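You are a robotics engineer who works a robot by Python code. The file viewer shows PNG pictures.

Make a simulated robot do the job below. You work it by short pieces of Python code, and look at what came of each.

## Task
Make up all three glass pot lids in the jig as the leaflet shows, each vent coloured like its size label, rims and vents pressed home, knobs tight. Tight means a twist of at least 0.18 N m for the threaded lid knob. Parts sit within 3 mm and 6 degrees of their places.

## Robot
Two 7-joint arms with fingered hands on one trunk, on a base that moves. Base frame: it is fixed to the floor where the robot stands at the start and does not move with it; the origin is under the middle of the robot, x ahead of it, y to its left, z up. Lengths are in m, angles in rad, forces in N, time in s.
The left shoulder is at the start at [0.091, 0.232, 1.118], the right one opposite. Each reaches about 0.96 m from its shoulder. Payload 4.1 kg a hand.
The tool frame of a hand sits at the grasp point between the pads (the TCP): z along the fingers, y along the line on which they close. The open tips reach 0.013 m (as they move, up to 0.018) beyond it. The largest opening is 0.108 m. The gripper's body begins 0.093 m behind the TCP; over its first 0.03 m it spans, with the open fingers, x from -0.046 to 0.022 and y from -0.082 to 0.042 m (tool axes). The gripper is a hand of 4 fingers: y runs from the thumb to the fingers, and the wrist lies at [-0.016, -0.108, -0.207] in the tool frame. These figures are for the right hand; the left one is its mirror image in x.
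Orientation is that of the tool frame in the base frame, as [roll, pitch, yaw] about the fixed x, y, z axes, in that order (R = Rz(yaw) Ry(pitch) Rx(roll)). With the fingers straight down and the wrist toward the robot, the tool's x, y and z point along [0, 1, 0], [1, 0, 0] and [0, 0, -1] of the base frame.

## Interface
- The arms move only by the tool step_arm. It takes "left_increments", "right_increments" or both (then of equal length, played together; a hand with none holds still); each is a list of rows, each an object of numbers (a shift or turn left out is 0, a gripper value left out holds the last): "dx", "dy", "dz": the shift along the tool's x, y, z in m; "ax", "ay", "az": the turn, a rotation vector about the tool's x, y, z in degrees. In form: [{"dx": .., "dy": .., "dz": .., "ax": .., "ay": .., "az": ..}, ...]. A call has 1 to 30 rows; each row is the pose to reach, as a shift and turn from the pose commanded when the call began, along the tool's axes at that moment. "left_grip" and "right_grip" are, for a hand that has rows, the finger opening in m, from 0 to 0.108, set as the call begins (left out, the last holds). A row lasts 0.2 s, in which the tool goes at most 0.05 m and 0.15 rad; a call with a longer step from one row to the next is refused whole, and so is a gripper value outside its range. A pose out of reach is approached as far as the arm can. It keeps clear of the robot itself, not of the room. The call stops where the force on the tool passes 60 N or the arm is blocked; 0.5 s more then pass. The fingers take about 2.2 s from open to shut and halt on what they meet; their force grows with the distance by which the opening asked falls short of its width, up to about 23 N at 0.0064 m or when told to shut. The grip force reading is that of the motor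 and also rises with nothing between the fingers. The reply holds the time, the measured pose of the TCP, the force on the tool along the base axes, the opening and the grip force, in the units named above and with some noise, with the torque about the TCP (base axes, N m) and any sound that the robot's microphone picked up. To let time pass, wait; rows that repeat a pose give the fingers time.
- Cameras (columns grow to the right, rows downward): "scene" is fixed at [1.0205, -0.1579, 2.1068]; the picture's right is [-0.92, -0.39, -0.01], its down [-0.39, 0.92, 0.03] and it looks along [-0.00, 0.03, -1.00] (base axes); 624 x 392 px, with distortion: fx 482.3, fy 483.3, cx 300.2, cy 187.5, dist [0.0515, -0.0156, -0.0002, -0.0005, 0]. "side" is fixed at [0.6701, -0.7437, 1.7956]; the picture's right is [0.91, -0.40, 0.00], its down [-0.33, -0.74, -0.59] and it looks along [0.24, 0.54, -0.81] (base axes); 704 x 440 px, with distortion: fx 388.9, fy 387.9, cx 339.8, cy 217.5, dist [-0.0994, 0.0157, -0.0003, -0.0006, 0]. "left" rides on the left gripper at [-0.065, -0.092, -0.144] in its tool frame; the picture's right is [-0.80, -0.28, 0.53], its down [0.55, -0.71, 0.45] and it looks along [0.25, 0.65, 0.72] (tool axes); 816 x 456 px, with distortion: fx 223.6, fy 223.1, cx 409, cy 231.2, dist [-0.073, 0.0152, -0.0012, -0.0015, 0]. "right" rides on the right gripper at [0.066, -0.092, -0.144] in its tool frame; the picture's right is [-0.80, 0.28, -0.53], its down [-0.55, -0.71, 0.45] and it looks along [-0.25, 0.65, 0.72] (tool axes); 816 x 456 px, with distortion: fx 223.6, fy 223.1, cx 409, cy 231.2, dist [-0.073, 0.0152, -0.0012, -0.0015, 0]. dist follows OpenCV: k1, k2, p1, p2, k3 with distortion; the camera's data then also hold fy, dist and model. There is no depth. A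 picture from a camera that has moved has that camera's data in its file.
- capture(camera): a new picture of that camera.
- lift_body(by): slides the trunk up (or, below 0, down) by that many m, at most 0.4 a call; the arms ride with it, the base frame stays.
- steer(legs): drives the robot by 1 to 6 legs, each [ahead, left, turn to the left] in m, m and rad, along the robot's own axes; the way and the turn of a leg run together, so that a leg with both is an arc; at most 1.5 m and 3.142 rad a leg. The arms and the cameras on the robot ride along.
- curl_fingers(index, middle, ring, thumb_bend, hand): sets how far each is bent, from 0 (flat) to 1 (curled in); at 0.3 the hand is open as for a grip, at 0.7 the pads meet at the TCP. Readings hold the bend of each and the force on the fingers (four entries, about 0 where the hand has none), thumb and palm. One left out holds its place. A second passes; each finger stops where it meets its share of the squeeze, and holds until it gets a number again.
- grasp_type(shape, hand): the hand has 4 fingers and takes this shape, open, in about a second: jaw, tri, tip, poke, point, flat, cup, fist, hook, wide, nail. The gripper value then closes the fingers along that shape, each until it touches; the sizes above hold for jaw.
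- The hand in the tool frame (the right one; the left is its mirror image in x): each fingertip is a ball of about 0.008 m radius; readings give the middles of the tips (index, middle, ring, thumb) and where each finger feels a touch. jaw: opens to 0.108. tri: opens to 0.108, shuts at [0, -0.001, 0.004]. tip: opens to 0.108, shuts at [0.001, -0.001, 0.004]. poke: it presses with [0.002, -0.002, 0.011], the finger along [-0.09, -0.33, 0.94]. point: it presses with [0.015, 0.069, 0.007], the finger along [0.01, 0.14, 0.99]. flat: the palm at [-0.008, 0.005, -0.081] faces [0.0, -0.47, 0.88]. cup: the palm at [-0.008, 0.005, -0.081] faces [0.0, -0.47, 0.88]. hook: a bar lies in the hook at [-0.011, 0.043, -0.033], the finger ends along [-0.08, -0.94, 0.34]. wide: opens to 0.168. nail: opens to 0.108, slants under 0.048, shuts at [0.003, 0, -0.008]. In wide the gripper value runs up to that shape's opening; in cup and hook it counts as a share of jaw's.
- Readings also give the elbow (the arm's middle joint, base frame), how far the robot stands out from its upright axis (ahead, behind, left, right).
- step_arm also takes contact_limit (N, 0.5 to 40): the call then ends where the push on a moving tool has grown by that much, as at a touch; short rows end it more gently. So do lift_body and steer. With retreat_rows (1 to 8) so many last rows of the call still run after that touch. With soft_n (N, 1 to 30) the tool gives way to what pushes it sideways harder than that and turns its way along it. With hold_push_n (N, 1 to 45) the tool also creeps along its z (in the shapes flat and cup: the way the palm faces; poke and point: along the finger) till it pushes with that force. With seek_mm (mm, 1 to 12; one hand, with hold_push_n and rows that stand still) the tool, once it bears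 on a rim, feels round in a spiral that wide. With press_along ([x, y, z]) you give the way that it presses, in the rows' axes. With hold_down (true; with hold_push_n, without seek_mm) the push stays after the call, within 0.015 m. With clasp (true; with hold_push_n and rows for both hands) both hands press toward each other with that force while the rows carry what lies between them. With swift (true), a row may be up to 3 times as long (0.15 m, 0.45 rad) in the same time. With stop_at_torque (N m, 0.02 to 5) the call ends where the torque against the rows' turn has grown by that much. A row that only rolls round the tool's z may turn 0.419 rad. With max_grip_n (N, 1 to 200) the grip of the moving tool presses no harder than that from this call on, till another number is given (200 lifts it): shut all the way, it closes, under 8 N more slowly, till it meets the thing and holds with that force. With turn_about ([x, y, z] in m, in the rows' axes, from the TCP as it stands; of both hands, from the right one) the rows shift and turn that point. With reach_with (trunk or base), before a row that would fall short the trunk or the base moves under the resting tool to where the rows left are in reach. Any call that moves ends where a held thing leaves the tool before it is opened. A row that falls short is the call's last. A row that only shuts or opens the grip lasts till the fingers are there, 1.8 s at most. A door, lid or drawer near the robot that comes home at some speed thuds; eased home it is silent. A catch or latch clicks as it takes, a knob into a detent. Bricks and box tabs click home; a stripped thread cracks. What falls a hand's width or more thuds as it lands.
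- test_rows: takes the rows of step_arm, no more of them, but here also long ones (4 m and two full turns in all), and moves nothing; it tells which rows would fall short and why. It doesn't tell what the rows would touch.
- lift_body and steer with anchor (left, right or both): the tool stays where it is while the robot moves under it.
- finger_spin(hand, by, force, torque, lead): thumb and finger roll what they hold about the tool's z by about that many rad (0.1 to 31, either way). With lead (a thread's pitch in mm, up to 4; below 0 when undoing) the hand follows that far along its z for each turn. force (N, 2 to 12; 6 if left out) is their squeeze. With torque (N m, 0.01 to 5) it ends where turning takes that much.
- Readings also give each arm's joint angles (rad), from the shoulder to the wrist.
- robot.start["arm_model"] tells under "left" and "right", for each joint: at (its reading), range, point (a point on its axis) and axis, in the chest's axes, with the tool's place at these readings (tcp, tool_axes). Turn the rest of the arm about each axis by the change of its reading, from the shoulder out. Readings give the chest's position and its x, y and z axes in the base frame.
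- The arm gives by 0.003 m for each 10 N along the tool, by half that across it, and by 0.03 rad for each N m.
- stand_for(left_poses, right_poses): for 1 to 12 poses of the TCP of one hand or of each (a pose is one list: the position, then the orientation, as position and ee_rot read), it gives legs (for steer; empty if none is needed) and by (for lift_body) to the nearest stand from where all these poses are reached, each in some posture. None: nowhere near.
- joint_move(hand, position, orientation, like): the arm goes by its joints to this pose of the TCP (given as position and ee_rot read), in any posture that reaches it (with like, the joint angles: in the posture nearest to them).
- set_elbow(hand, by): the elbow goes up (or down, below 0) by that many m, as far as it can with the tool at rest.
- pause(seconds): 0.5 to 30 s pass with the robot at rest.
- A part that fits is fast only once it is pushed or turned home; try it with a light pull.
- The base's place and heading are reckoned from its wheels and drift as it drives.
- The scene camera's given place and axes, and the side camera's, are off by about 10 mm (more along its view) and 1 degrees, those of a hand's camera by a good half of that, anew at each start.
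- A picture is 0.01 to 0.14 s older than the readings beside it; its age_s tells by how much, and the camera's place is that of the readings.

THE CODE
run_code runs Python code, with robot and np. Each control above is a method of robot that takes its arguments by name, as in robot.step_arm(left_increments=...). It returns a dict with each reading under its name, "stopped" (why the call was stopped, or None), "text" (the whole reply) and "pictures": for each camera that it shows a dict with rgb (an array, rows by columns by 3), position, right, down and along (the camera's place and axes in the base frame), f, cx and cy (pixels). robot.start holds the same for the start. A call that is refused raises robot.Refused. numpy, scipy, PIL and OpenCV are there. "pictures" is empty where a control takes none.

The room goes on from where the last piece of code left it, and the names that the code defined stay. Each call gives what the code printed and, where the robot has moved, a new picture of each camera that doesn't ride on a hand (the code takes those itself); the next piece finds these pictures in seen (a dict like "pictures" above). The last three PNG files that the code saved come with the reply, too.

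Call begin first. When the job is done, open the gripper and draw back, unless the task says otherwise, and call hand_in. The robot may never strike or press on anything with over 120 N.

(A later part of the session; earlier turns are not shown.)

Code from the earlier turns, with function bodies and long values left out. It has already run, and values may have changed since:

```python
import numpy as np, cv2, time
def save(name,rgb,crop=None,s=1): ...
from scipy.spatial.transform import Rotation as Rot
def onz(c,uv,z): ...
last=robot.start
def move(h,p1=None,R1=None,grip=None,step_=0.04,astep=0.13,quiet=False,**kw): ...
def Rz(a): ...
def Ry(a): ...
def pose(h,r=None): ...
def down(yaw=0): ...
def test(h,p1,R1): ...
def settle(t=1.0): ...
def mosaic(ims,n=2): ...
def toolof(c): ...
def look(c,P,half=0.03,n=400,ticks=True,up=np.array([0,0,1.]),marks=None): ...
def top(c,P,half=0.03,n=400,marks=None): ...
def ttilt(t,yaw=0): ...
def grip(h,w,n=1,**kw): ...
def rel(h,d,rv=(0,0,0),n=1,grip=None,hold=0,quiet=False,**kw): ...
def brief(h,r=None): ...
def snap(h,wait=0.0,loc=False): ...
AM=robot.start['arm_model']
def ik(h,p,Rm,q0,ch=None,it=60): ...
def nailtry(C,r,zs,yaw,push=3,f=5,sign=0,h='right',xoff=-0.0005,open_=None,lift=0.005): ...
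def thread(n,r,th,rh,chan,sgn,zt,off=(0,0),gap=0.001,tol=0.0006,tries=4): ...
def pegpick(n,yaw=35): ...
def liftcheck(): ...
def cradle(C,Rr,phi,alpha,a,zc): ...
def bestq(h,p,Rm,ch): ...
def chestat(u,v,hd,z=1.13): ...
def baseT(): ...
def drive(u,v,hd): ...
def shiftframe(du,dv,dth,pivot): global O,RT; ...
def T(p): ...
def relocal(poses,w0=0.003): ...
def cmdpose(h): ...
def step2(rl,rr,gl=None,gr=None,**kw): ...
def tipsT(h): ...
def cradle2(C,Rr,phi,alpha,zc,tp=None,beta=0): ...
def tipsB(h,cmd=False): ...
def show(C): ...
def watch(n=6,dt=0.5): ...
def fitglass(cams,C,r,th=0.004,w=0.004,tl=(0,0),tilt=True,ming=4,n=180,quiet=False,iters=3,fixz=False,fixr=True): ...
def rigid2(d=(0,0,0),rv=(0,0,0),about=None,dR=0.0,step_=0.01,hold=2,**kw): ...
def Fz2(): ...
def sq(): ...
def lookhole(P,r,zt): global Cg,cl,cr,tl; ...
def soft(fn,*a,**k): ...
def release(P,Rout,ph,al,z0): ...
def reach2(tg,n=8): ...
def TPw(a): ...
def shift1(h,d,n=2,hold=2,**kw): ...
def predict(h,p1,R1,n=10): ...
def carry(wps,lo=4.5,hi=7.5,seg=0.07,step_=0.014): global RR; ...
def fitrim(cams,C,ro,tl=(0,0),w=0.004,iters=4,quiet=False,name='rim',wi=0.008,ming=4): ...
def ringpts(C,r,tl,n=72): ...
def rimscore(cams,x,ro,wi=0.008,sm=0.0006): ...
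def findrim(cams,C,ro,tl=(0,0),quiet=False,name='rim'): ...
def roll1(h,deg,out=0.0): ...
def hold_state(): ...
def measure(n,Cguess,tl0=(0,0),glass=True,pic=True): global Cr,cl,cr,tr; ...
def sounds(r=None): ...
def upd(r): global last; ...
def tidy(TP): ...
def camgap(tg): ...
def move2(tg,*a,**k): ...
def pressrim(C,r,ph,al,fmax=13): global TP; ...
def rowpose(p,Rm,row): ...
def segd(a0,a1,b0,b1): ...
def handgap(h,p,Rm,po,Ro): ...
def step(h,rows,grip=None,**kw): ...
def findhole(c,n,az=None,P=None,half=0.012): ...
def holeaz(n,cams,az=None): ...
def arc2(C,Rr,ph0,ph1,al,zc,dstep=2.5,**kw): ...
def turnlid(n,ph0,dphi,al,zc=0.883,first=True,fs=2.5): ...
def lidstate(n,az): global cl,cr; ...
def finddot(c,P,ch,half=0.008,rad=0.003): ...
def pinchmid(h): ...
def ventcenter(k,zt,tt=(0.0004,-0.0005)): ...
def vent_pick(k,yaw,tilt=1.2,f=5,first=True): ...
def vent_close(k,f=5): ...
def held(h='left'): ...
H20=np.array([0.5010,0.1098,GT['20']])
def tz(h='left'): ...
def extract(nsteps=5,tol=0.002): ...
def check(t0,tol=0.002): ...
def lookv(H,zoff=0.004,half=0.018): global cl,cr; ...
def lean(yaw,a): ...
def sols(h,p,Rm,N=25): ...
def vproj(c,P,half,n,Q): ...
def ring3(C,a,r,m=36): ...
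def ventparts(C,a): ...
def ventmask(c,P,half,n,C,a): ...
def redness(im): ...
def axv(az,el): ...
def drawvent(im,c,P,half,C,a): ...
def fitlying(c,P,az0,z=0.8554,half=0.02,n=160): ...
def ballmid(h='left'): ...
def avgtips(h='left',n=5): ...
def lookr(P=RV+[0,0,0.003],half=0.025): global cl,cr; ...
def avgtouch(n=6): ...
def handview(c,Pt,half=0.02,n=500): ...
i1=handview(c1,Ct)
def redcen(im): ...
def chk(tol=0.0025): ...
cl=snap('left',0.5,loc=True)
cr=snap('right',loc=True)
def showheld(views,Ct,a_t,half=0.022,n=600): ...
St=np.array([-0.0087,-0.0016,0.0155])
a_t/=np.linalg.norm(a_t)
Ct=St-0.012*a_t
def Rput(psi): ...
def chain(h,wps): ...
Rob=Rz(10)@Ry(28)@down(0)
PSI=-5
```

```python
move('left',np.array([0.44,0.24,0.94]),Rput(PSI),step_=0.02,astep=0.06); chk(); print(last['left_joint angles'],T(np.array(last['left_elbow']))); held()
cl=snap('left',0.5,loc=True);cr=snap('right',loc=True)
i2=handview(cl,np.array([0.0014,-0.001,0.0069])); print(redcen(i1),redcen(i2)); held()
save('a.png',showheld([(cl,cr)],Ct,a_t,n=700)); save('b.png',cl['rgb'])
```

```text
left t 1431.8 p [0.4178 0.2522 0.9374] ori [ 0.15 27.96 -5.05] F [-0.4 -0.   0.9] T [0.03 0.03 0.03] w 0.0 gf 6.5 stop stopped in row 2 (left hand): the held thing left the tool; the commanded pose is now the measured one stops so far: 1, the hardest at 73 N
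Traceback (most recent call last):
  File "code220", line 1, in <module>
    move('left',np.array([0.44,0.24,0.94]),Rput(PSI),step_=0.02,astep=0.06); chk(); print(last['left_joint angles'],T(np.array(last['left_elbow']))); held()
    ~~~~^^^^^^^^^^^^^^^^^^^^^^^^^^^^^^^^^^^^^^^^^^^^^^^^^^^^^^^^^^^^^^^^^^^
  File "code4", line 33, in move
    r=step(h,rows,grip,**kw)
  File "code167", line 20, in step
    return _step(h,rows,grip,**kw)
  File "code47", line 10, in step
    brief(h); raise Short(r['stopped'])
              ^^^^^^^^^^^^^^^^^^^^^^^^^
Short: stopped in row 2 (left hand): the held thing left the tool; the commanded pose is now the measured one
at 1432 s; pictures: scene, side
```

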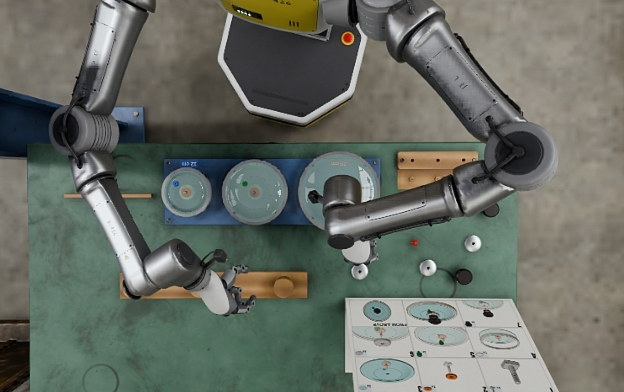

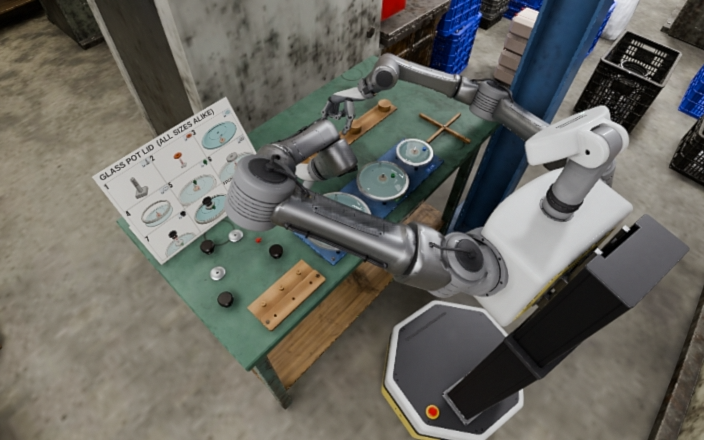

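```python
grip('left',0.024,2)
move('left',np.array([0.40,0.25,0.94]),down(0),quiet=True)
sc=seen['scene']; 
move('left',np.array([0.29,0.29,0.93]),down(10))
print(last['left_joint angles'])
move('right',np.array([0.52,0.30,0.96]),Rz(10)@Ry(25)@down(0))
cl=snap('left',0.5,loc=True);cr=snap('right',loc=True)
def findred(c,z=0.8554):
    f=c['rgb'].astype(float); m=((f[...,0]>2.2*f[...,1]+10)&(f[...,0]>2.2*f[...,2]+10)).astype(np.uint8)
    n,lab,st,cen=cv2.connectedComponentsWithStats(m); out=[]
    for i in range(1,n):
        P=onz(c,cen[i],z)
        if st[i,4]>15 and 0<P[0]<0.6 and 0<P[1]<0.41: out.append((P,st[i,4]))
    return out
print(findred(cl),findred(cr))
RV=findred(cr)[0][0]
save('a.png',mosaic([look(cl,RV,0.03,600),look(cr,RV,0.03,600),top(cl,RV,0.12,600),top(cr,RV,0.12,600)],2))
```

```text
left t 1435.2 p [0.2898 0.2891 0.9278] ori [-0.26 -0.34 10.02] F [0.4 0.4 0.2] T [-0.02  0.01 -0.03] w 0.0254 gf 0.0 stop  stops so far: 1, the hardest at 73 N
[1.745, 1.698, -1.923, 1.862, -1.916, 0.883, -2.014]
right t 1436.8 p [0.5239 0.3006 0.9623] ori [-0.26 25.21  9.9 ] F [-0.7 -0.4 -0.2] T [ 0.02  0.04 -0.01] w 0.0521 gf 0.0 stop  stops so far: 1, the hardest at 73 N
localize: few edges 18
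loc right dp [-0.5 -0.   0.6] dr [-0.01  0.03 -0.  ] n 31 inl 13
[(array([0.2885, 0.2654, 0.8554]), np.int32(167))] [(array([0.2872, 0.2654, 0.8554]), np.int32(103))]
at 1437 s; pictures: scene, side, a.png
```

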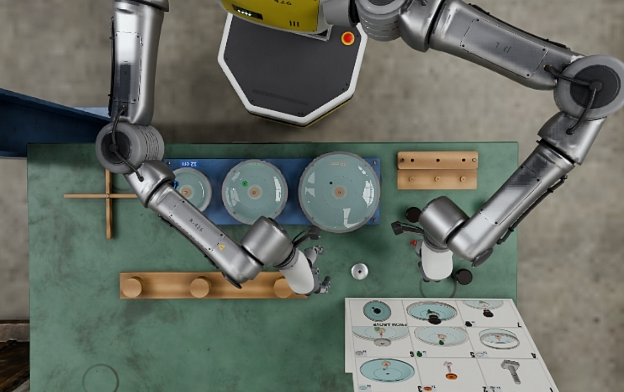

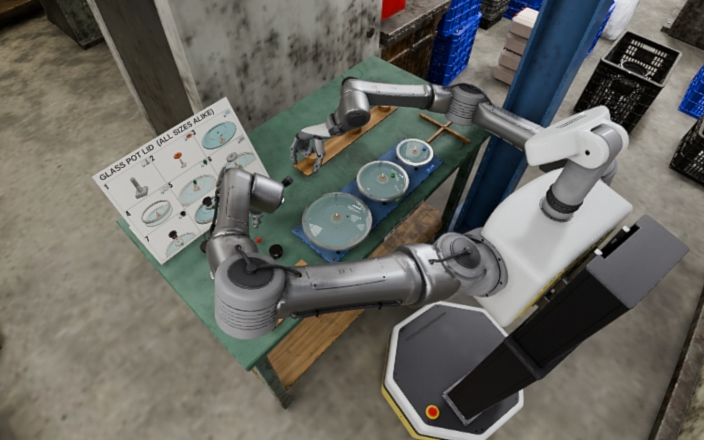

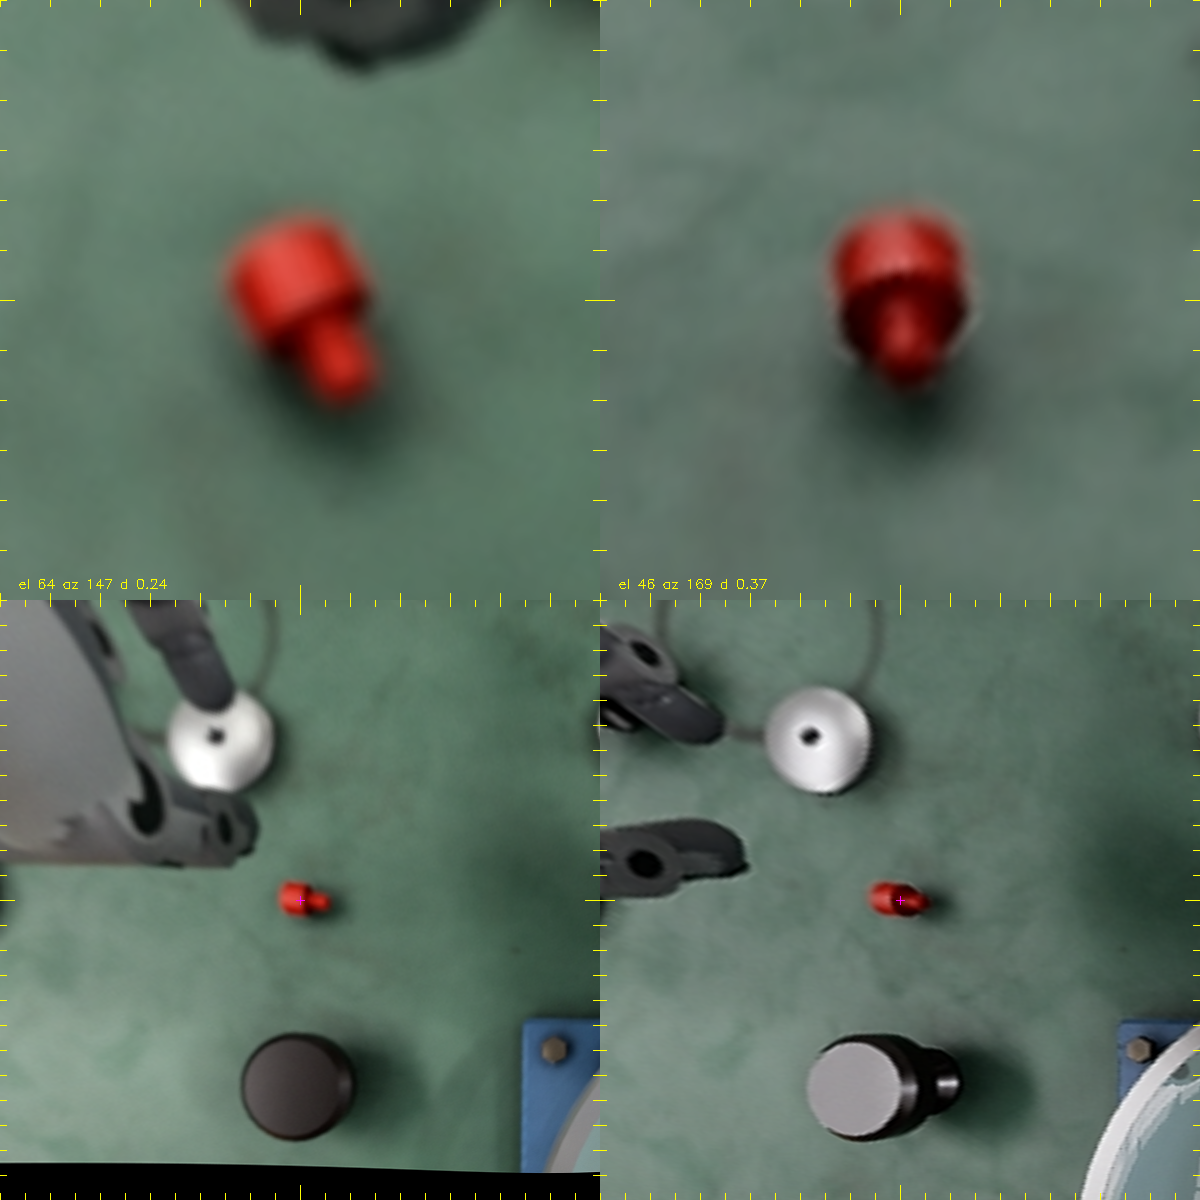

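```python
RV=np.array([0.2862,0.2657,0.8554])
fits=[fitlying(c,RV,-6) for c in (cl,cr)]; print(fits)
RV=fits[0][0]; AZV=float(np.mean([f[1] for f in fits])); ea=axv(AZV,0); el_=axv(AZV+90,0)
Rp=Rot.from_rotvec(np.radians(-1.5)*ea).as_matrix()@lean(AZV,35)
bm=np.array([-0.0008,-0.001,0.0042])
pt=RV+[0,0,0.022]-0.0015*ea-Rp@bm
ok=chain('left',[(pt+[0,0,0.03],Rp),(pt,Rp)])
print(test('left',pt,Rp))
```

```text
[(array([0.2859, 0.2659, 0.8554]), np.float64(-7.879901340472889), np.float64(432.24711610510076)), (array([0.2849, 0.2657, 0.8554]), np.float64(-5.211120291267467), np.float64(463.94488296573104))]
fail [0.2815 0.2675 0.9104] 7
every row is in reach
left fingertips at the last pose, as now bent (base frame): [[0.697, -0.075, 0.878], [0.666, -0.107, 0.919], [0.648, -0.116, 0.916], [0.706, -0.112, 0.88]]
at 1437 s; pictures: scene, side
```

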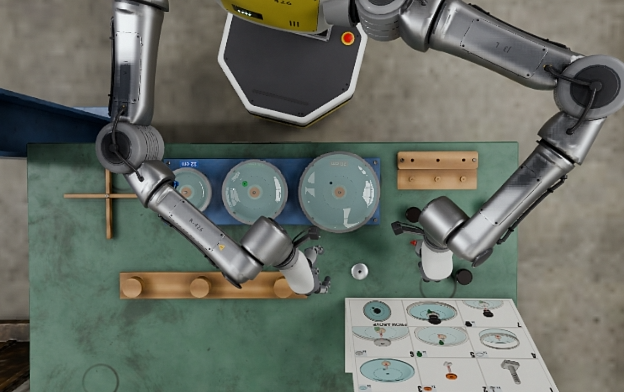

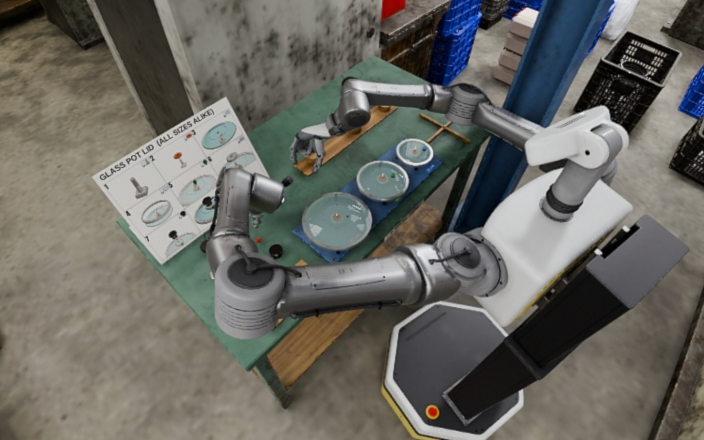

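```python
for m,q,pts in sols('left',pt,Rp,40)[:8]: print('  ',round(m,2),q.round(2),'elbow',pts[3].round(2))
upd(robot.set_elbow(hand='left',by=-0.12)); print(last['left_joint angles'],T(np.array(last['left_elbow'])))
PSI=-10
ok=chain('left',[(pt+[0,0,0.03],Rp),(pt,Rp),([0.30,0.265,0.89],down(-5)),([0.33,0.27,0.89],Rput(PSI)),([0.40,0.26,0.94],Rput(PSI)),([0.50,0.11,0.94],Rput(PSI))])
```

```text
0.66 [ 1.19  1.81 -1.91  1.82  0.11  0.27  2.23] elbow [ 0.05 -0.1   1.22]
   0.56 [ 1.47  1.81 -1.92  1.95  2.27 -0.25  0.2 ] elbow [ 0.06 -0.09  1.24]
   0.54 [ 0.47  1.8  -0.85  1.97  2.01 -0.32  0.44] elbow [ 0.04 -0.11  1.2 ]
   0.54 [ 0.89  1.82 -1.3   1.97  2.11 -0.28  0.35] elbow [ 0.05 -0.1   1.22]
   0.53 [ 1.58  1.8  -2.03  1.94  2.32 -0.24  0.15] elbow [ 0.06 -0.09  1.24]
   0.46 [ 1.37  1.8  -2.1   1.84  0.2   0.26  2.14] elbow [ 0.05 -0.09  1.23]
   0.45 [ 1.65  1.79 -2.12  1.93  2.37 -0.24  0.11] elbow [ 0.06 -0.09  1.25]
   0.28 [ 1.53  1.79 -2.28  1.85  0.3   0.25  2.05] elbow [ 0.06 -0.09  1.23]
[0.721, 1.635, -0.686, 1.857, -1.986, 1.141, -2.14] [ 0.0645 -0.0616  1.1785]
fail [0.2815 0.2675 0.9104] 8
at 1439 s; pictures: scene, side
```

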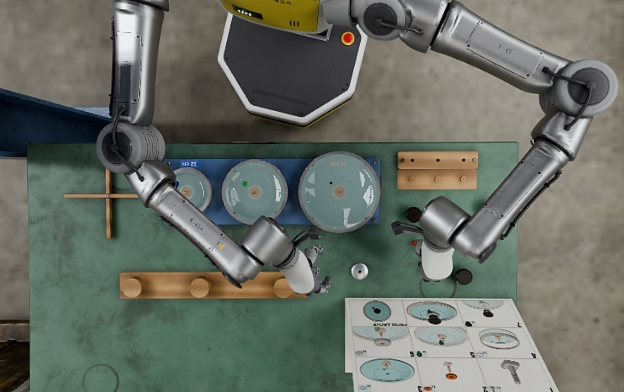

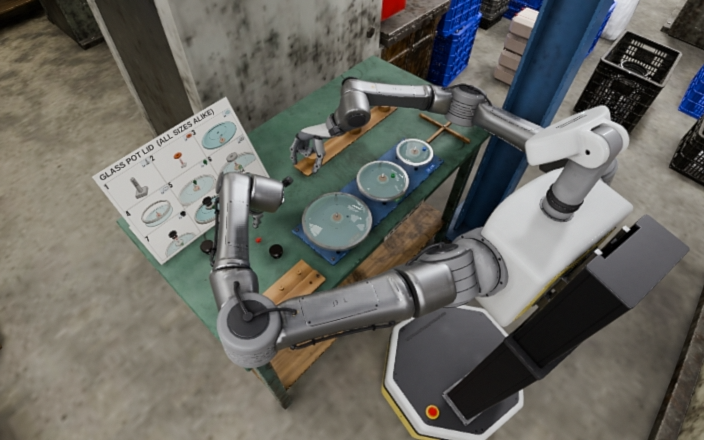

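```python
upd(robot.set_elbow(hand='left',by=0.07)); print(last['left_joint angles'],T(np.array(last['left_elbow'])))
for P in ([0.286,0.266],[0.33,0.27],[0.50,0.29],[0.62,0.31]):
    for az in (0,20,35,50):
        print(P,az,end=' ')
        import io,contextlib
        s=io.StringIO()
        with contextlib.redirect_stdout(s): ok=chain('left',[([P[0],P[1],0.90],down(az)),([P[0],P[1],0.865],lean(az,35))])
        print(s.getvalue().strip().split('\n')[-1])
```

```text
[1.447, 1.71, -1.567, 1.868, -1.934, 0.953, -2.042] [ 0.0804 -0.0561  1.2423]
[0.286, 0.266] 0 fail [0.286, 0.266, 0.865] 8
[0.286, 0.266] 20 [0.286 0.266 0.865] [ 1.18  1.83 -1.65  1.9  -2.18  0.25 -1.41] margin 0.56 elbow [ 0.05 -0.1   1.23] wrist [0.2  0.12 1.03]
[0.286, 0.266] 35 [0.286 0.266 0.865] [ 1.19  1.8  -1.58  2.07 -2.53  0.62 -0.85] margin 0.33 elbow [ 0.06 -0.09  1.23] wrist [0.24 0.1  1.03]
[0.286, 0.266] 50 [0.286 0.266 0.865] [ 1.22  1.73 -1.57  2.15 -2.56  0.96 -0.6 ] margin 0.30 elbow [ 0.07 -0.07  1.22] wrist [0.28 0.1  1.03]
[0.33, 0.27] 0 [0.33  0.27  0.865] [ 0.34  1.68 -0.83  1.76 -0.95  0.25 -2.97] margin 0.03 elbow [ 0.04 -0.1   1.15] wrist [0.2  0.16 1.03]
[0.33, 0.27] 20 [0.33  0.27  0.865] [ 1.17  1.76 -1.56  1.98 -2.34  0.4  -1.2 ] margin 0.52 elbow [ 0.06 -0.08  1.22] wrist [0.24 0.12 1.03]
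[0.33, 0.27] 35 [0.33  0.27  0.865] [ 1.19  1.72 -1.53  2.12 -2.54  0.76 -0.8 ] margin 0.32 elbow [ 0.07 -0.06  1.22] wrist [0.28 0.11 1.03]
[0.33, 0.27] 50 [0.33  0.27  0.865] [ 1.23  1.63 -1.53  2.17 -2.55  1.09 -0.56] margin 0.31 elbow [ 0.08 -0.03  1.21] wrist [0.33 0.1  1.03]
[0.5, 0.29] 0 [0.5   0.29  0.865] [ 1.2   1.44 -1.46  1.86 -2.07  0.42 -1.62] margin 0.62 elbow [0.12 0.02 1.17] wrist [0.37 0.18 1.03]
[0.5, 0.29] 20 [0.5   0.29  0.865] [ 1.22  1.39 -1.41  2.04 -2.48  0.86 -0.95] margin 0.39 elbow [0.13 0.04 1.17] wrist [0.41 0.14 1.03]
[0.5, 0.29] 35 [0.5   0.29  0.865] [ 1.28  1.3  -1.44  2.1  -2.53  1.18 -0.67] margin 0.33 elbow [0.16 0.06 1.17] wrist [0.45 0.13 1.03]
[0.5, 0.29] 50 [0.5   0.29  0.865] [ 1.35  1.18 -1.49  2.08 -2.49  1.45 -0.44] margin 0.35 elbow [0.2  0.09 1.17] wrist [0.5  0.12 1.03]
[0.62, 0.31] 0 [0.62  0.31  0.865] [ 1.24  1.15 -1.36  1.78 -2.23  0.65 -1.43] margin 0.63 elbow [0.2  0.09 1.14] wrist [0.49 0.2  1.03]
[0.62, 0.31] 20 [0.62  0.31  0.865] [ 1.31  1.08 -1.39  1.91 -2.48  1.05 -0.9 ] margin 0.38 elbow [0.23 0.11 1.14] wrist [0.53 0.16 1.03]
[0.62, 0.31] 35 [0.62  0.31  0.865] [ 1.38  0.98 -1.45  1.91 -2.49  1.32 -0.63] margin 0.37 elbow [0.26 0.12 1.15] wrist [0.57 0.15 1.03]
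[0.62, 0.31] 50 [0.62  0.31  0.865] [ 1.45  0.87 -1.51  1.85 -2.43  1.54 -0.4 ] margin 0.29 elbow [0.31 0.14 1.16] wrist [0.62 0.14 1.03]
at 1441 s; pictures: scene, side
```

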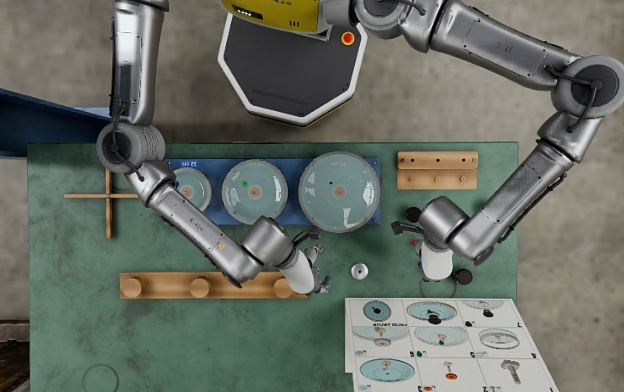

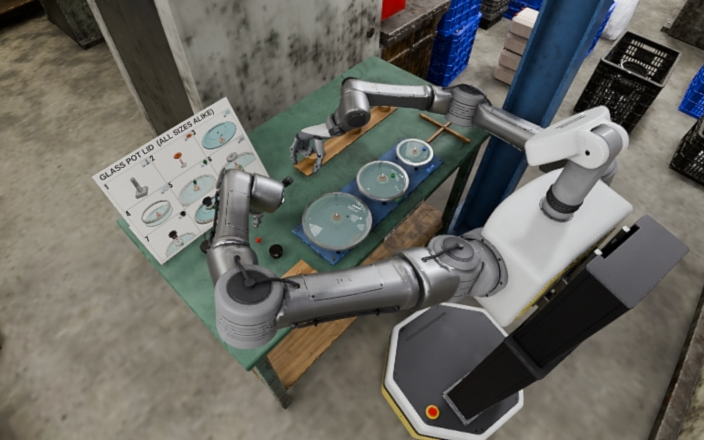

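```python
def straddle(RV,AZV,L,along=0.0,zs=0.849):
    """bring the open pads to both sides of the lying vent; returns offsets"""
    global cl,cr
    ea=axv(AZV,0); Rp=Rot.from_rotvec(np.radians(-1.5)*ea).as_matrix()@lean(AZV,L)
    move('left',RV+[0,0,0.05]+along*ea-Rp@bm,Rp,quiet=True)
    move('left',RV+[0,0,0.016]+along*ea-Rp@bm,Rp,step_=0.01,contact_limit=2,quiet=True)
    for it in range(3):
        cl=snap('left',0.5); p,Rm=toolof(cl); C,az,f=fitlying(cl,RV,AZV,z=RV[2]); e=C+along*ea-(p+Rm@bm); e[2]=0
        print('vent',C,round(az,1),'err along/lat',round(e@ea*1e3,1),round(e@axv(AZV+90,0)*1e3,1))
        if np.linalg.norm(e)<0.0008: break
        rel('left',e,n=2,quiet=True)
    return Rp
def showlying(RV,AZV,half=0.025):
    global cl,cr
    cl=snap('left',0.5);cr=snap('right',loc=True)
    p,Rm=toolof(cl); tt=np.array(last['left_fingertips'])[[0,3]]; tp=tt@Rm.T+p; print('balls',tp,'mid at close',p+Rm@bm)
    save('a.png',mosaic([drawvent(look(c,RV+[0,0,0.002],half,700,marks=tp),c,RV+[0,0,0.002],half,RV,axv(AZV,0)) for c in (cl,cr)]))
Rp=straddle(RV,AZV,0,0.0)
r=rel('left',[0,0,-0.018],n=14,contact_limit=1.5); held()
showlying(RV,AZV)
```

```text
vent [0.2854 0.2656 0.8554] -10.6 err along/lat 1.0 -0.5
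vent [0.2853 0.2656 0.8554] -10.0 err along/lat 0.8 -0.5
vent [0.2848 0.2655 0.8554] -9.4 err along/lat -0.7 1.2
left t 1449.7 p [0.285  0.2674 0.865 ] ori [-1.98  0.   -6.71] F [-0.1 -0.3  0.9] T [ 0.04 -0.01 -0.04] w 0.0253 gf 0.1 stop stopped in row 13 (left hand): the force on the tool changed by as much as was asked; the commanded pose now l stops so far: 1, the hardest at 73 N
0.0253 [0.9, 0.0, 0.1, 0.1, 0.0, 0.0] [[-0.0033, 0.0217, 0.0132], None, None, None]
loc right dp [-0.3  0.2  0.7] dr [ 0.    0.03 -0.02] n 38 inl 15
balls [[0.2872 0.2839 0.8588]
 [0.2823 0.2468 0.8616]] mid at close [0.2862 0.2651 0.86  ]
at 1450 s; pictures: scene, side, a.png
```

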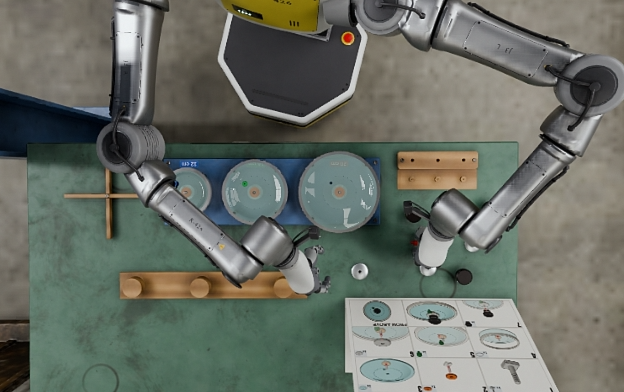

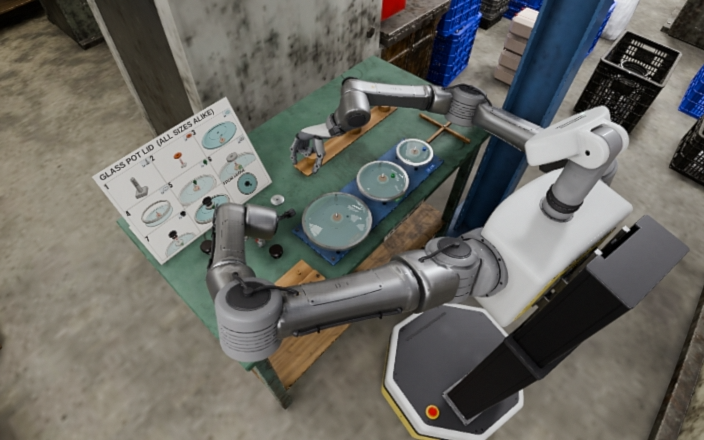

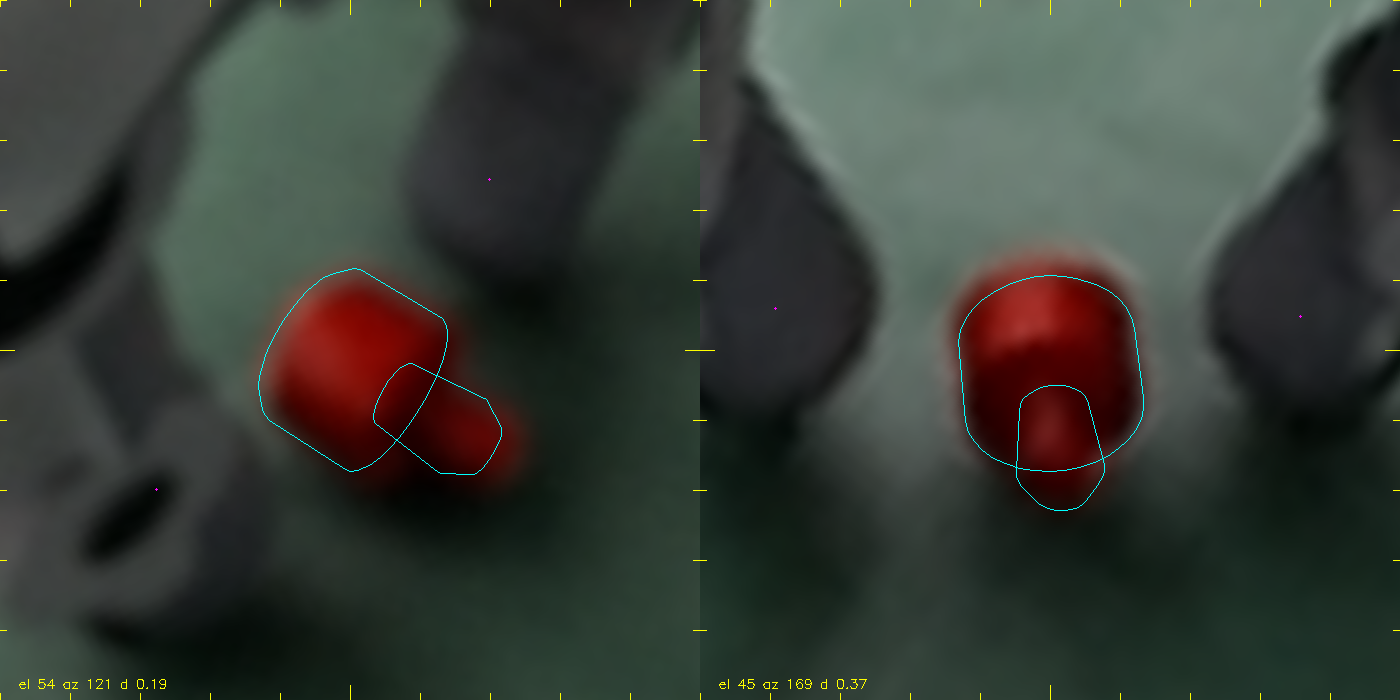

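```python
rel('left',[0,0,0.001],rv=3.0*ea,n=2,quiet=True)
r=rel('left',[0,0,-0.005],n=8,contact_limit=1.2); held()
r=grip('left',0.0095,10,max_grip_n=6); brief('left'); held(); print(last['left_fingertips'])
settle(1.5); held()
showlying(RV,AZV)
```

```text
left t 1452.2 p [0.2856 0.2672 0.8641] ori [ 1.29  0.06 -6.65] F [0.7 0.4 1.3] T [-0.07 -0.    0.03] w 0.0223 gf 0.0 stop stopped in row 4 (left hand): the force on the tool changed by as much as was asked; the commanded pose now li stops so far: 1, the hardest at 73 N
0.0223 [0.1, 0.0, 0.0, 0.0, 2.3, 0.0] [None, None, None, [-0.0028, -0.0226, 0.013]]
left t 1455.1 p [0.2855 0.2673 0.8629] ori [ 1.29  0.06 -6.65] F [ 0.6 -0.2  0.6] T [0.   0.01 0.01] w 0.0127 gf 6.3 stop  stops so far: 1, the hardest at 73 N
0.0127 [3.5, 0.1, 0.0, 0.0, 4.0, 0.0] [[-0.0009, 0.0054, 0.0046], None, None, [-0.0008, -0.0084, 0.0063]]
[[-0.0008, 0.0112, 0.0048], [0.0095, -0.0024, -0.0624], [0.0275, -0.0046, -0.0695], [-0.0002, -0.0121, 0.0029]]
0.0124 [4.0, 0.1, 0.0, 0.0, 4.1, 0.0] [[-0.0012, 0.0054, 0.0037], None, None, [-0.0011, -0.0069, 0.0047]]
loc right dp [-0.   0.  -0.2] dr [-0. -0.  0.] n 31 inl 15
balls [[0.2868 0.2784 0.8584]
 [0.2835 0.2553 0.8598]] mid at close [0.2854 0.2663 0.8587]
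at 1457 s; pictures: scene, side, a.png
```

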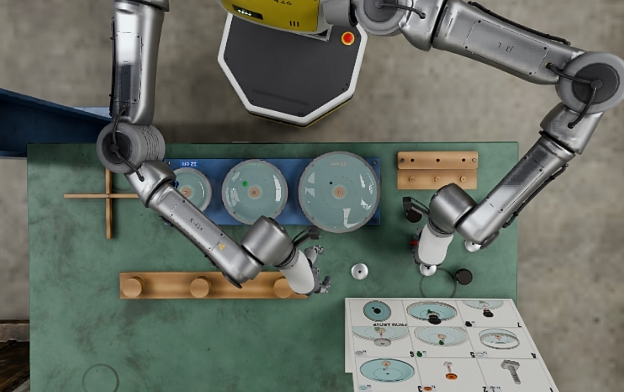

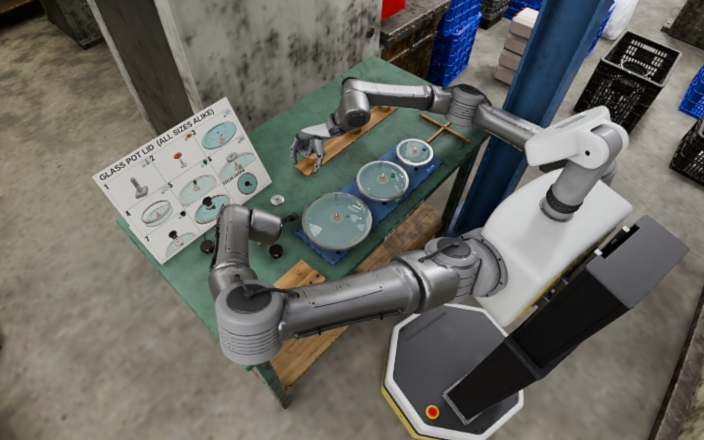

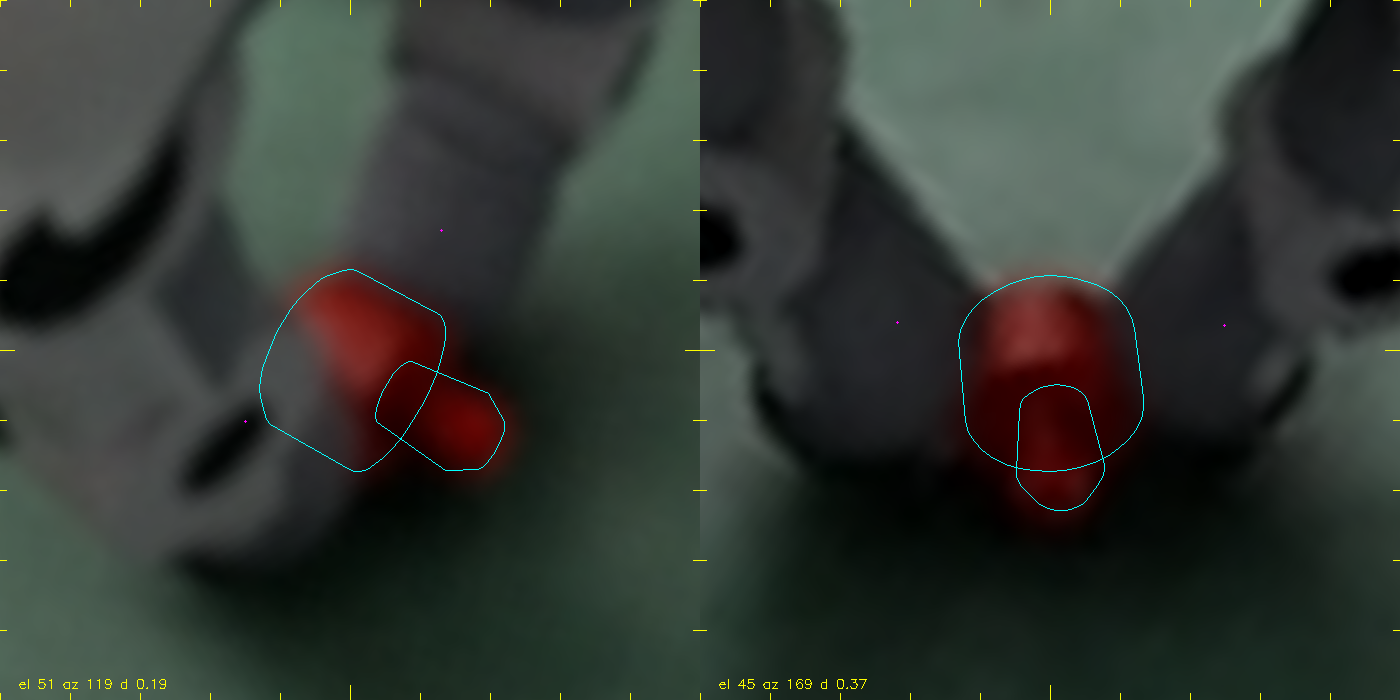

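```python
rel('left',[0,0,0.003],n=2); held()
T1=avgtouch(4); print(T1)
move('right',np.array([0.70,0.34,0.97]),Rz(5)@Ry(25)@down(0),quiet=True); c1=snap('right',0.5,loc=True)
ok=chain('right',[([0.90,0.34,0.96],Rz(-10)@Ry(25)@down(0))])
move('right',np.array([0.90,0.34,0.96]),Rz(-10)@Ry(25)@down(0)); c2=snap('right',0.5,loc=True)
P=np.array([0.68,0.35,0.861])
save('a.png',mosaic([top(c1,P,0.15,700),top(c2,P,0.15,700)]))
held()
```

```text
left t 1457.7 p [0.2847 0.2676 0.8672] ori [ 1.29  0.17 -6.65] F [ 0.8 -0.  -0.3] T [ 0.02  0.02 -0.02] w 0.0124 gf 5.7 stop  stops so far: 1, the hardest at 73 N
0.0124 [4.0, 0.0, 0.1, 0.1, 3.8, 0.1] [[-0.0005, 0.0054, 0.004], None, None, [-0.0004, -0.0069, 0.0045]]
[[-0.0008  0.0052  0.004 ]
 [-0.     -0.0069  0.0051]]
loc right dp [-0.3  0.7  0. ] dr [0.03 0.02 0.05] n 44 inl 30
[0.9  0.34 0.96] [ 1.23  0.81 -0.92  1.22 -1.77  0.97 -2.48] margin 0.52 elbow [ 1.12 -0.08  1.1 ] wrist [0.98 0.22 1.14]
right t 1463.1 p [0.9003 0.3428 0.9588] ori [-0.15 25.15 -9.92] F [ 0.5  0.1 -0.2] T [ 0.   -0.02 -0.02] w 0.0521 gf 0.1 stop  stops so far: 1, the hardest at 73 N
localize: few edges 13
0.0123 [4.0, 0.0, 0.0, 0.0, 3.9, 0.0] [[-0.0007, 0.0051, 0.0031], None, None, [-0.0002, -0.0067, 0.0045]]
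at 1464 s; pictures: scene, side, a.png
```

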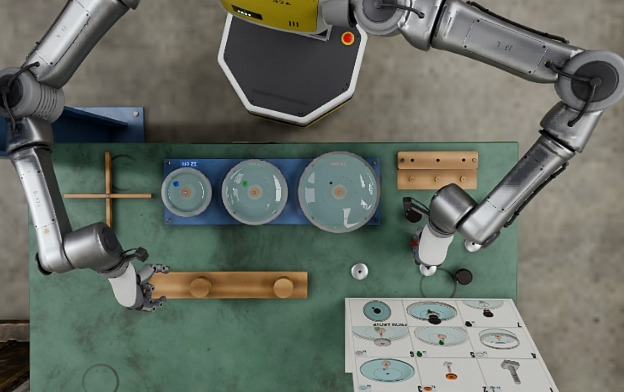

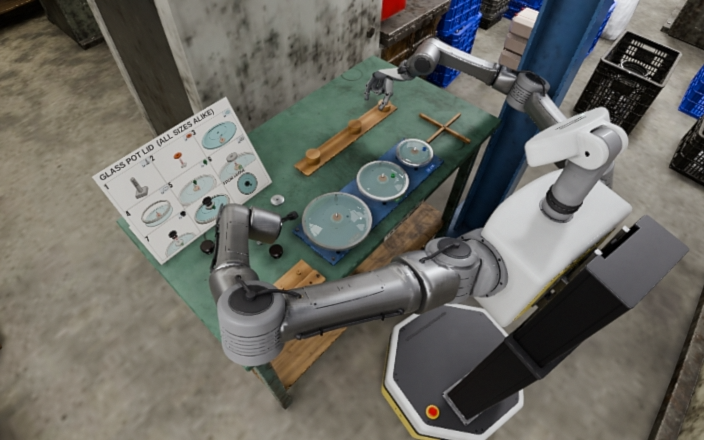

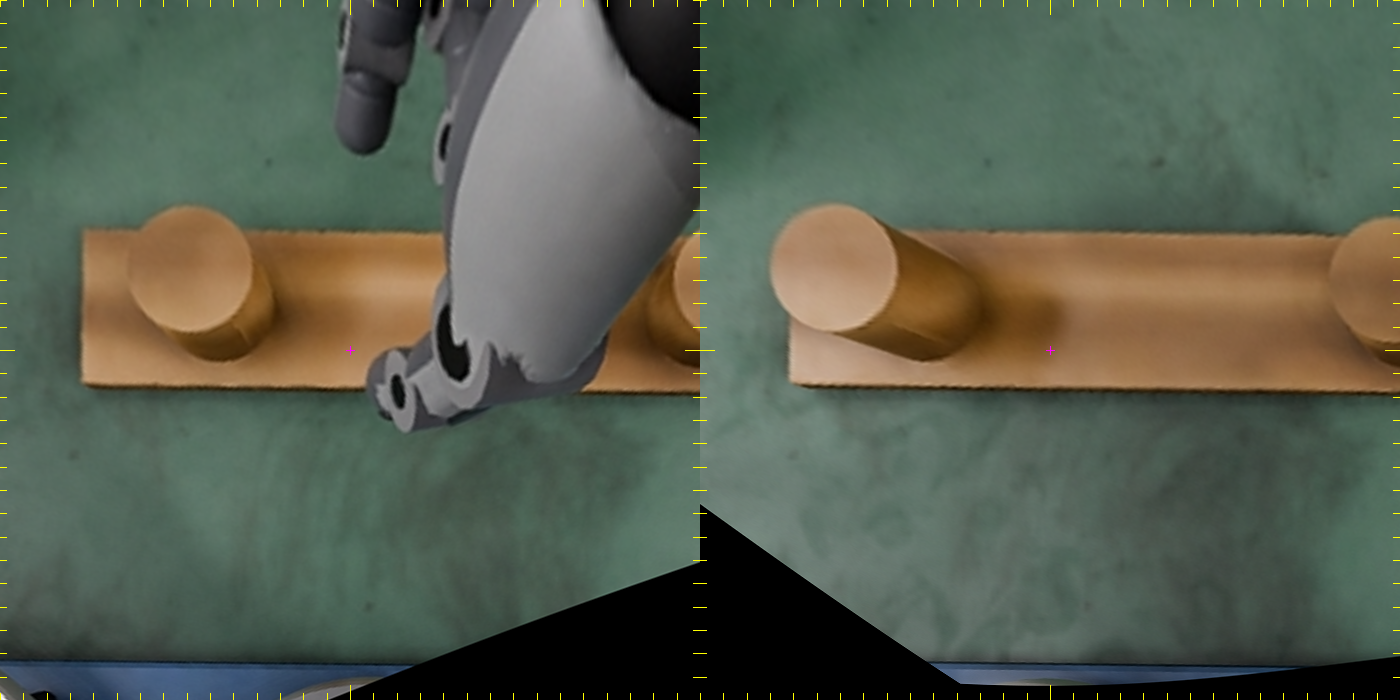

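```python
rel('left',[0,0.005,0.022],n=3,quiet=True); chk()
move('left',np.array([0.50,0.29,0.893]),down(20),step_=0.015,astep=0.06); chk(); held()
move('left',np.array([0.563,0.333,0.89]),ttilt(0,47),step_=0.015,astep=0.06); chk(); held(); print(last['left_joint angles'])
cl=snap('left',0.5,loc=True);cr=snap('right',loc=True)
K=np.array([0.565,0.335,0.857]); p,Rm=toolof(cl); print(p)
a_t=np.array([-1,-0.04,0.]); Ct=np.array([-0.0008,-0.0009,0.0058])
save('a.png',mosaic([top(cl,K,0.03,600),top(cr,K,0.03,600)]+[drawvent(look(c,p+Rm@Ct,0.022,600),c,p+Rm@Ct,0.022,p+Rm@Ct,Rm@a_t) for c in (cl,cr)],2))
```

```text
left t 1468.7 p [0.4982 0.2881 0.8932] ori [-0.15  0.11 19.93] F [-0.5  0.6 -0.2] T [ 0.   -0.02 -0.02] w 0.0118 gf 6.1 stop  stops so far: 1, the hardest at 73 N
0.0118 [4.4, 0.0, 0.0, 0.0, 4.0, 0.0] [[-0.0005, 0.005, 0.0048], None, None, [0.0011, -0.0055, 0.0049]]
left t 1470.8 p [0.5651 0.3355 0.8895] ori [-0.15 -0.11 47.03] F [-0.3 -0.3  0.7] T [-0.04 -0.02 -0.01] w 0.0118 gf 6.2 stop  stops so far: 1, the hardest at 73 N
0.0118 [4.3, 0.0, 0.0, 0.1, 4.0, 0.0] [[-0.0014, 0.0043, 0.0032], None, None, [-0.0004, -0.006, 0.0046]]
[1.525, 0.859, -1.463, 1.473, -2.026, 1.679, -1.141]
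loc left dp [-0.6  1.  -0.1] dr [ 0.03  0.01 -0.02] n 47 inl 27
localize: few edges 13
[0.5645 0.3361 0.8898]
at 1471 s; pictures: scene, side, a.png
```

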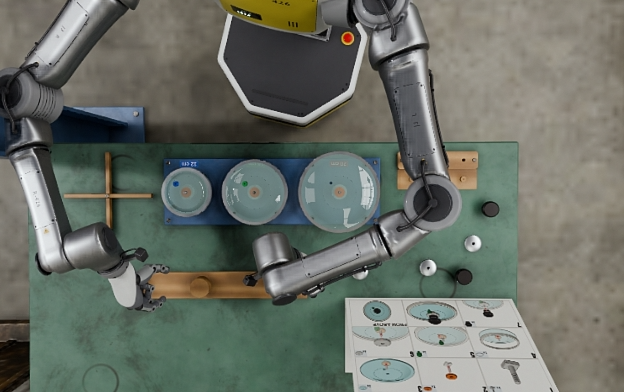

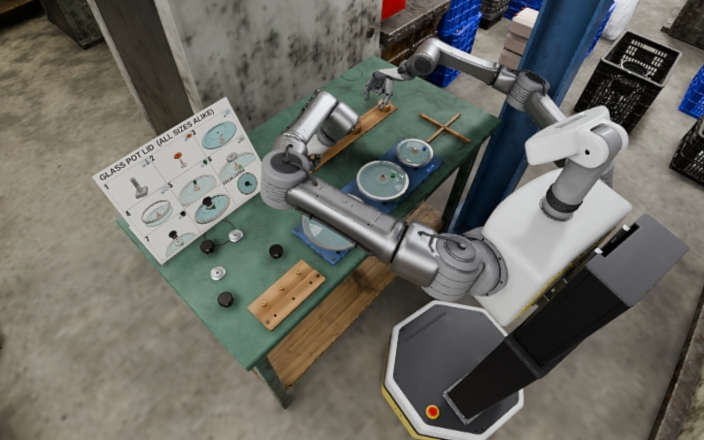

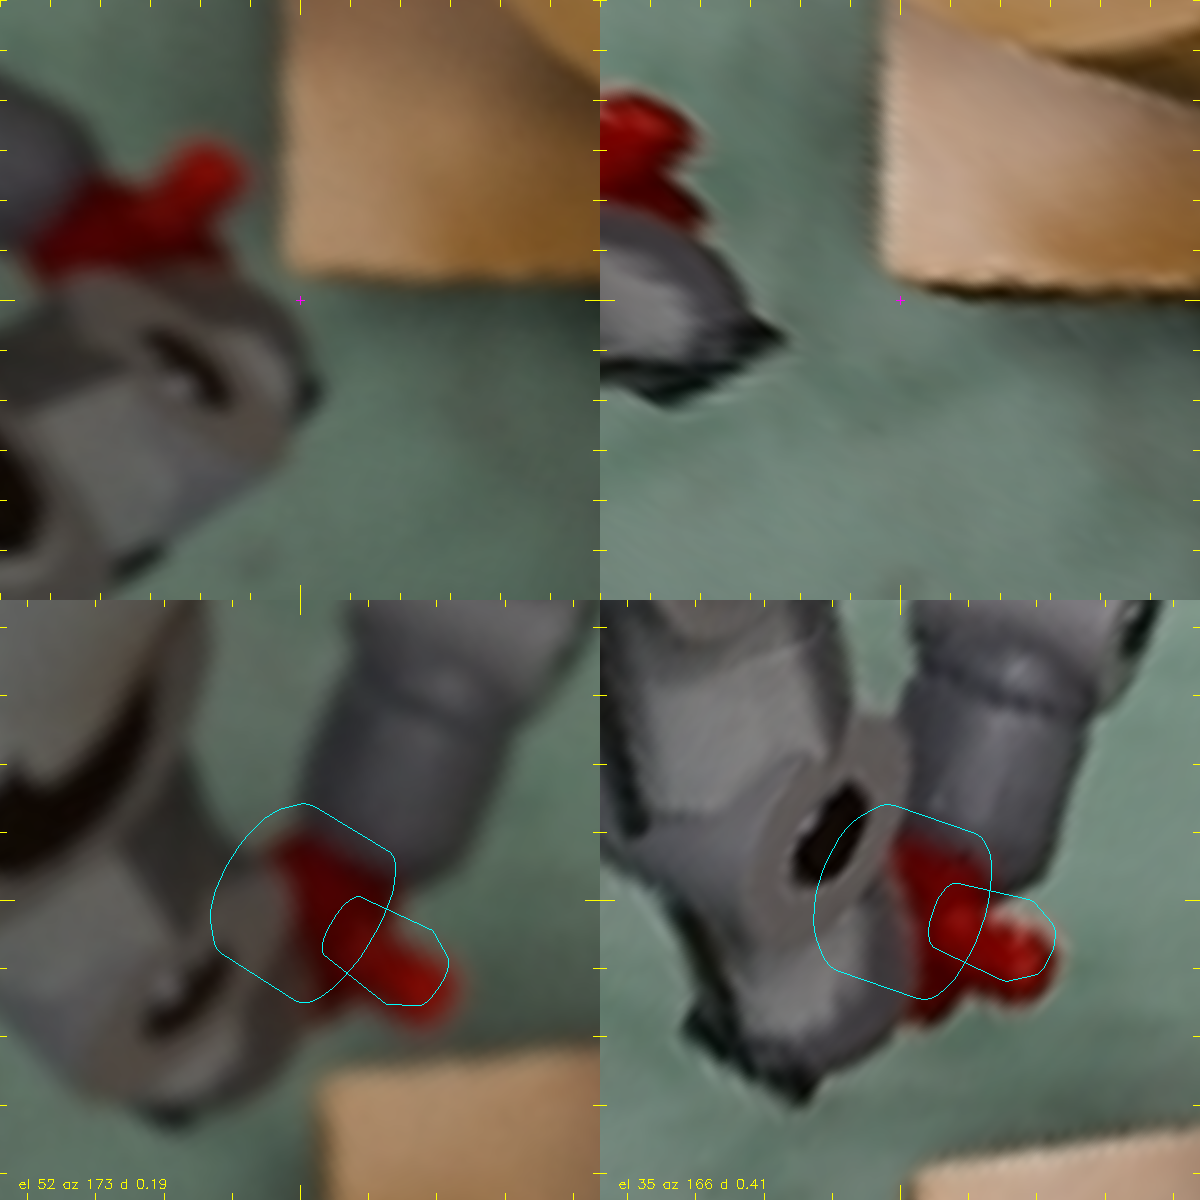

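```python
K=np.array([0.5632,0.3376,0.857]); Ct=np.array([-0.001,-0.001,0.0077]); dg=axv(45,0)
Tg=K+0.0065*dg+[0,0,0.0064]
def heldpos():
    global cl
    cl=snap('left',0.5,loc=True); p,Rm=toolof(cl); return p+Rm@Ct
e=Tg+[0,0,0.005]-(p+Rm@Ct); rel('left',e,n=4,contact_limit=1.5)
for it in range(3):
    e=Tg-heldpos(); print((e*1e3).round(1)); e[2]=0
    if np.linalg.norm(e)<0.0009: break
    rel('left',e,n=2,quiet=True)
rel('left',[0,0,-0.009],n=12,contact_limit=1.0); held()
C=heldpos(); print(C,(C-Tg)*1e3); cr=snap('right',loc=True); p,Rm=toolof(cl)
save('a.png',mosaic([drawvent(look(c,Tg,0.025,700,marks=[K]),c,Tg,0.025,Tg,dg) for c in (cl,cr)]))
```

```text
left t 1472.6 p [0.5653 0.342  0.8764] ori [ 0.09 -0.34 47.03] F [0.2 0.4 0.8] T [-0.01 -0.03  0.01] w 0.0118 gf 5.8 stop  stops so far: 1, the hardest at 73 N
loc left dp [ 0.   0.6 -0.1] dr [ 0.01  0.   -0.01] n 45 inl 23
[ 1.  -0.4 -5.1]
loc left dp [-0.2  0.9  0.2] dr [ 0.01  0.02 -0.03] n 49 inl 33
[ 0.3 -0.1 -4.1]
left t 1476.3 p [0.5659 0.3419 0.8731] ori [ 0.09 -0.23 47.09] F [ 0.6 -0.4 -0.2] T [-0.01 -0.04 -0.02] w 0.0101 gf 0.3 stop stopped in row 7 (left hand): the force on the tool changed by as much as was asked; the commanded pose now li stops so far: 1, the hardest at 73 N
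0.0101 [0.7, 0.1, 0.0, 0.1, 0.7, 0.0] [[-0.0001, 0.0048, 0.0049], None, None, [0.0, -0.0067, 0.006]]
loc left dp [-0.1  0.8 -0. ] dr [ 0.01  0.   -0.03] n 47 inl 31
[0.5675 0.3425 0.8652] [-0.2917  0.352   1.8004]
localize: few edges 13
at 1477 s; pictures: scene, side, a.png
```

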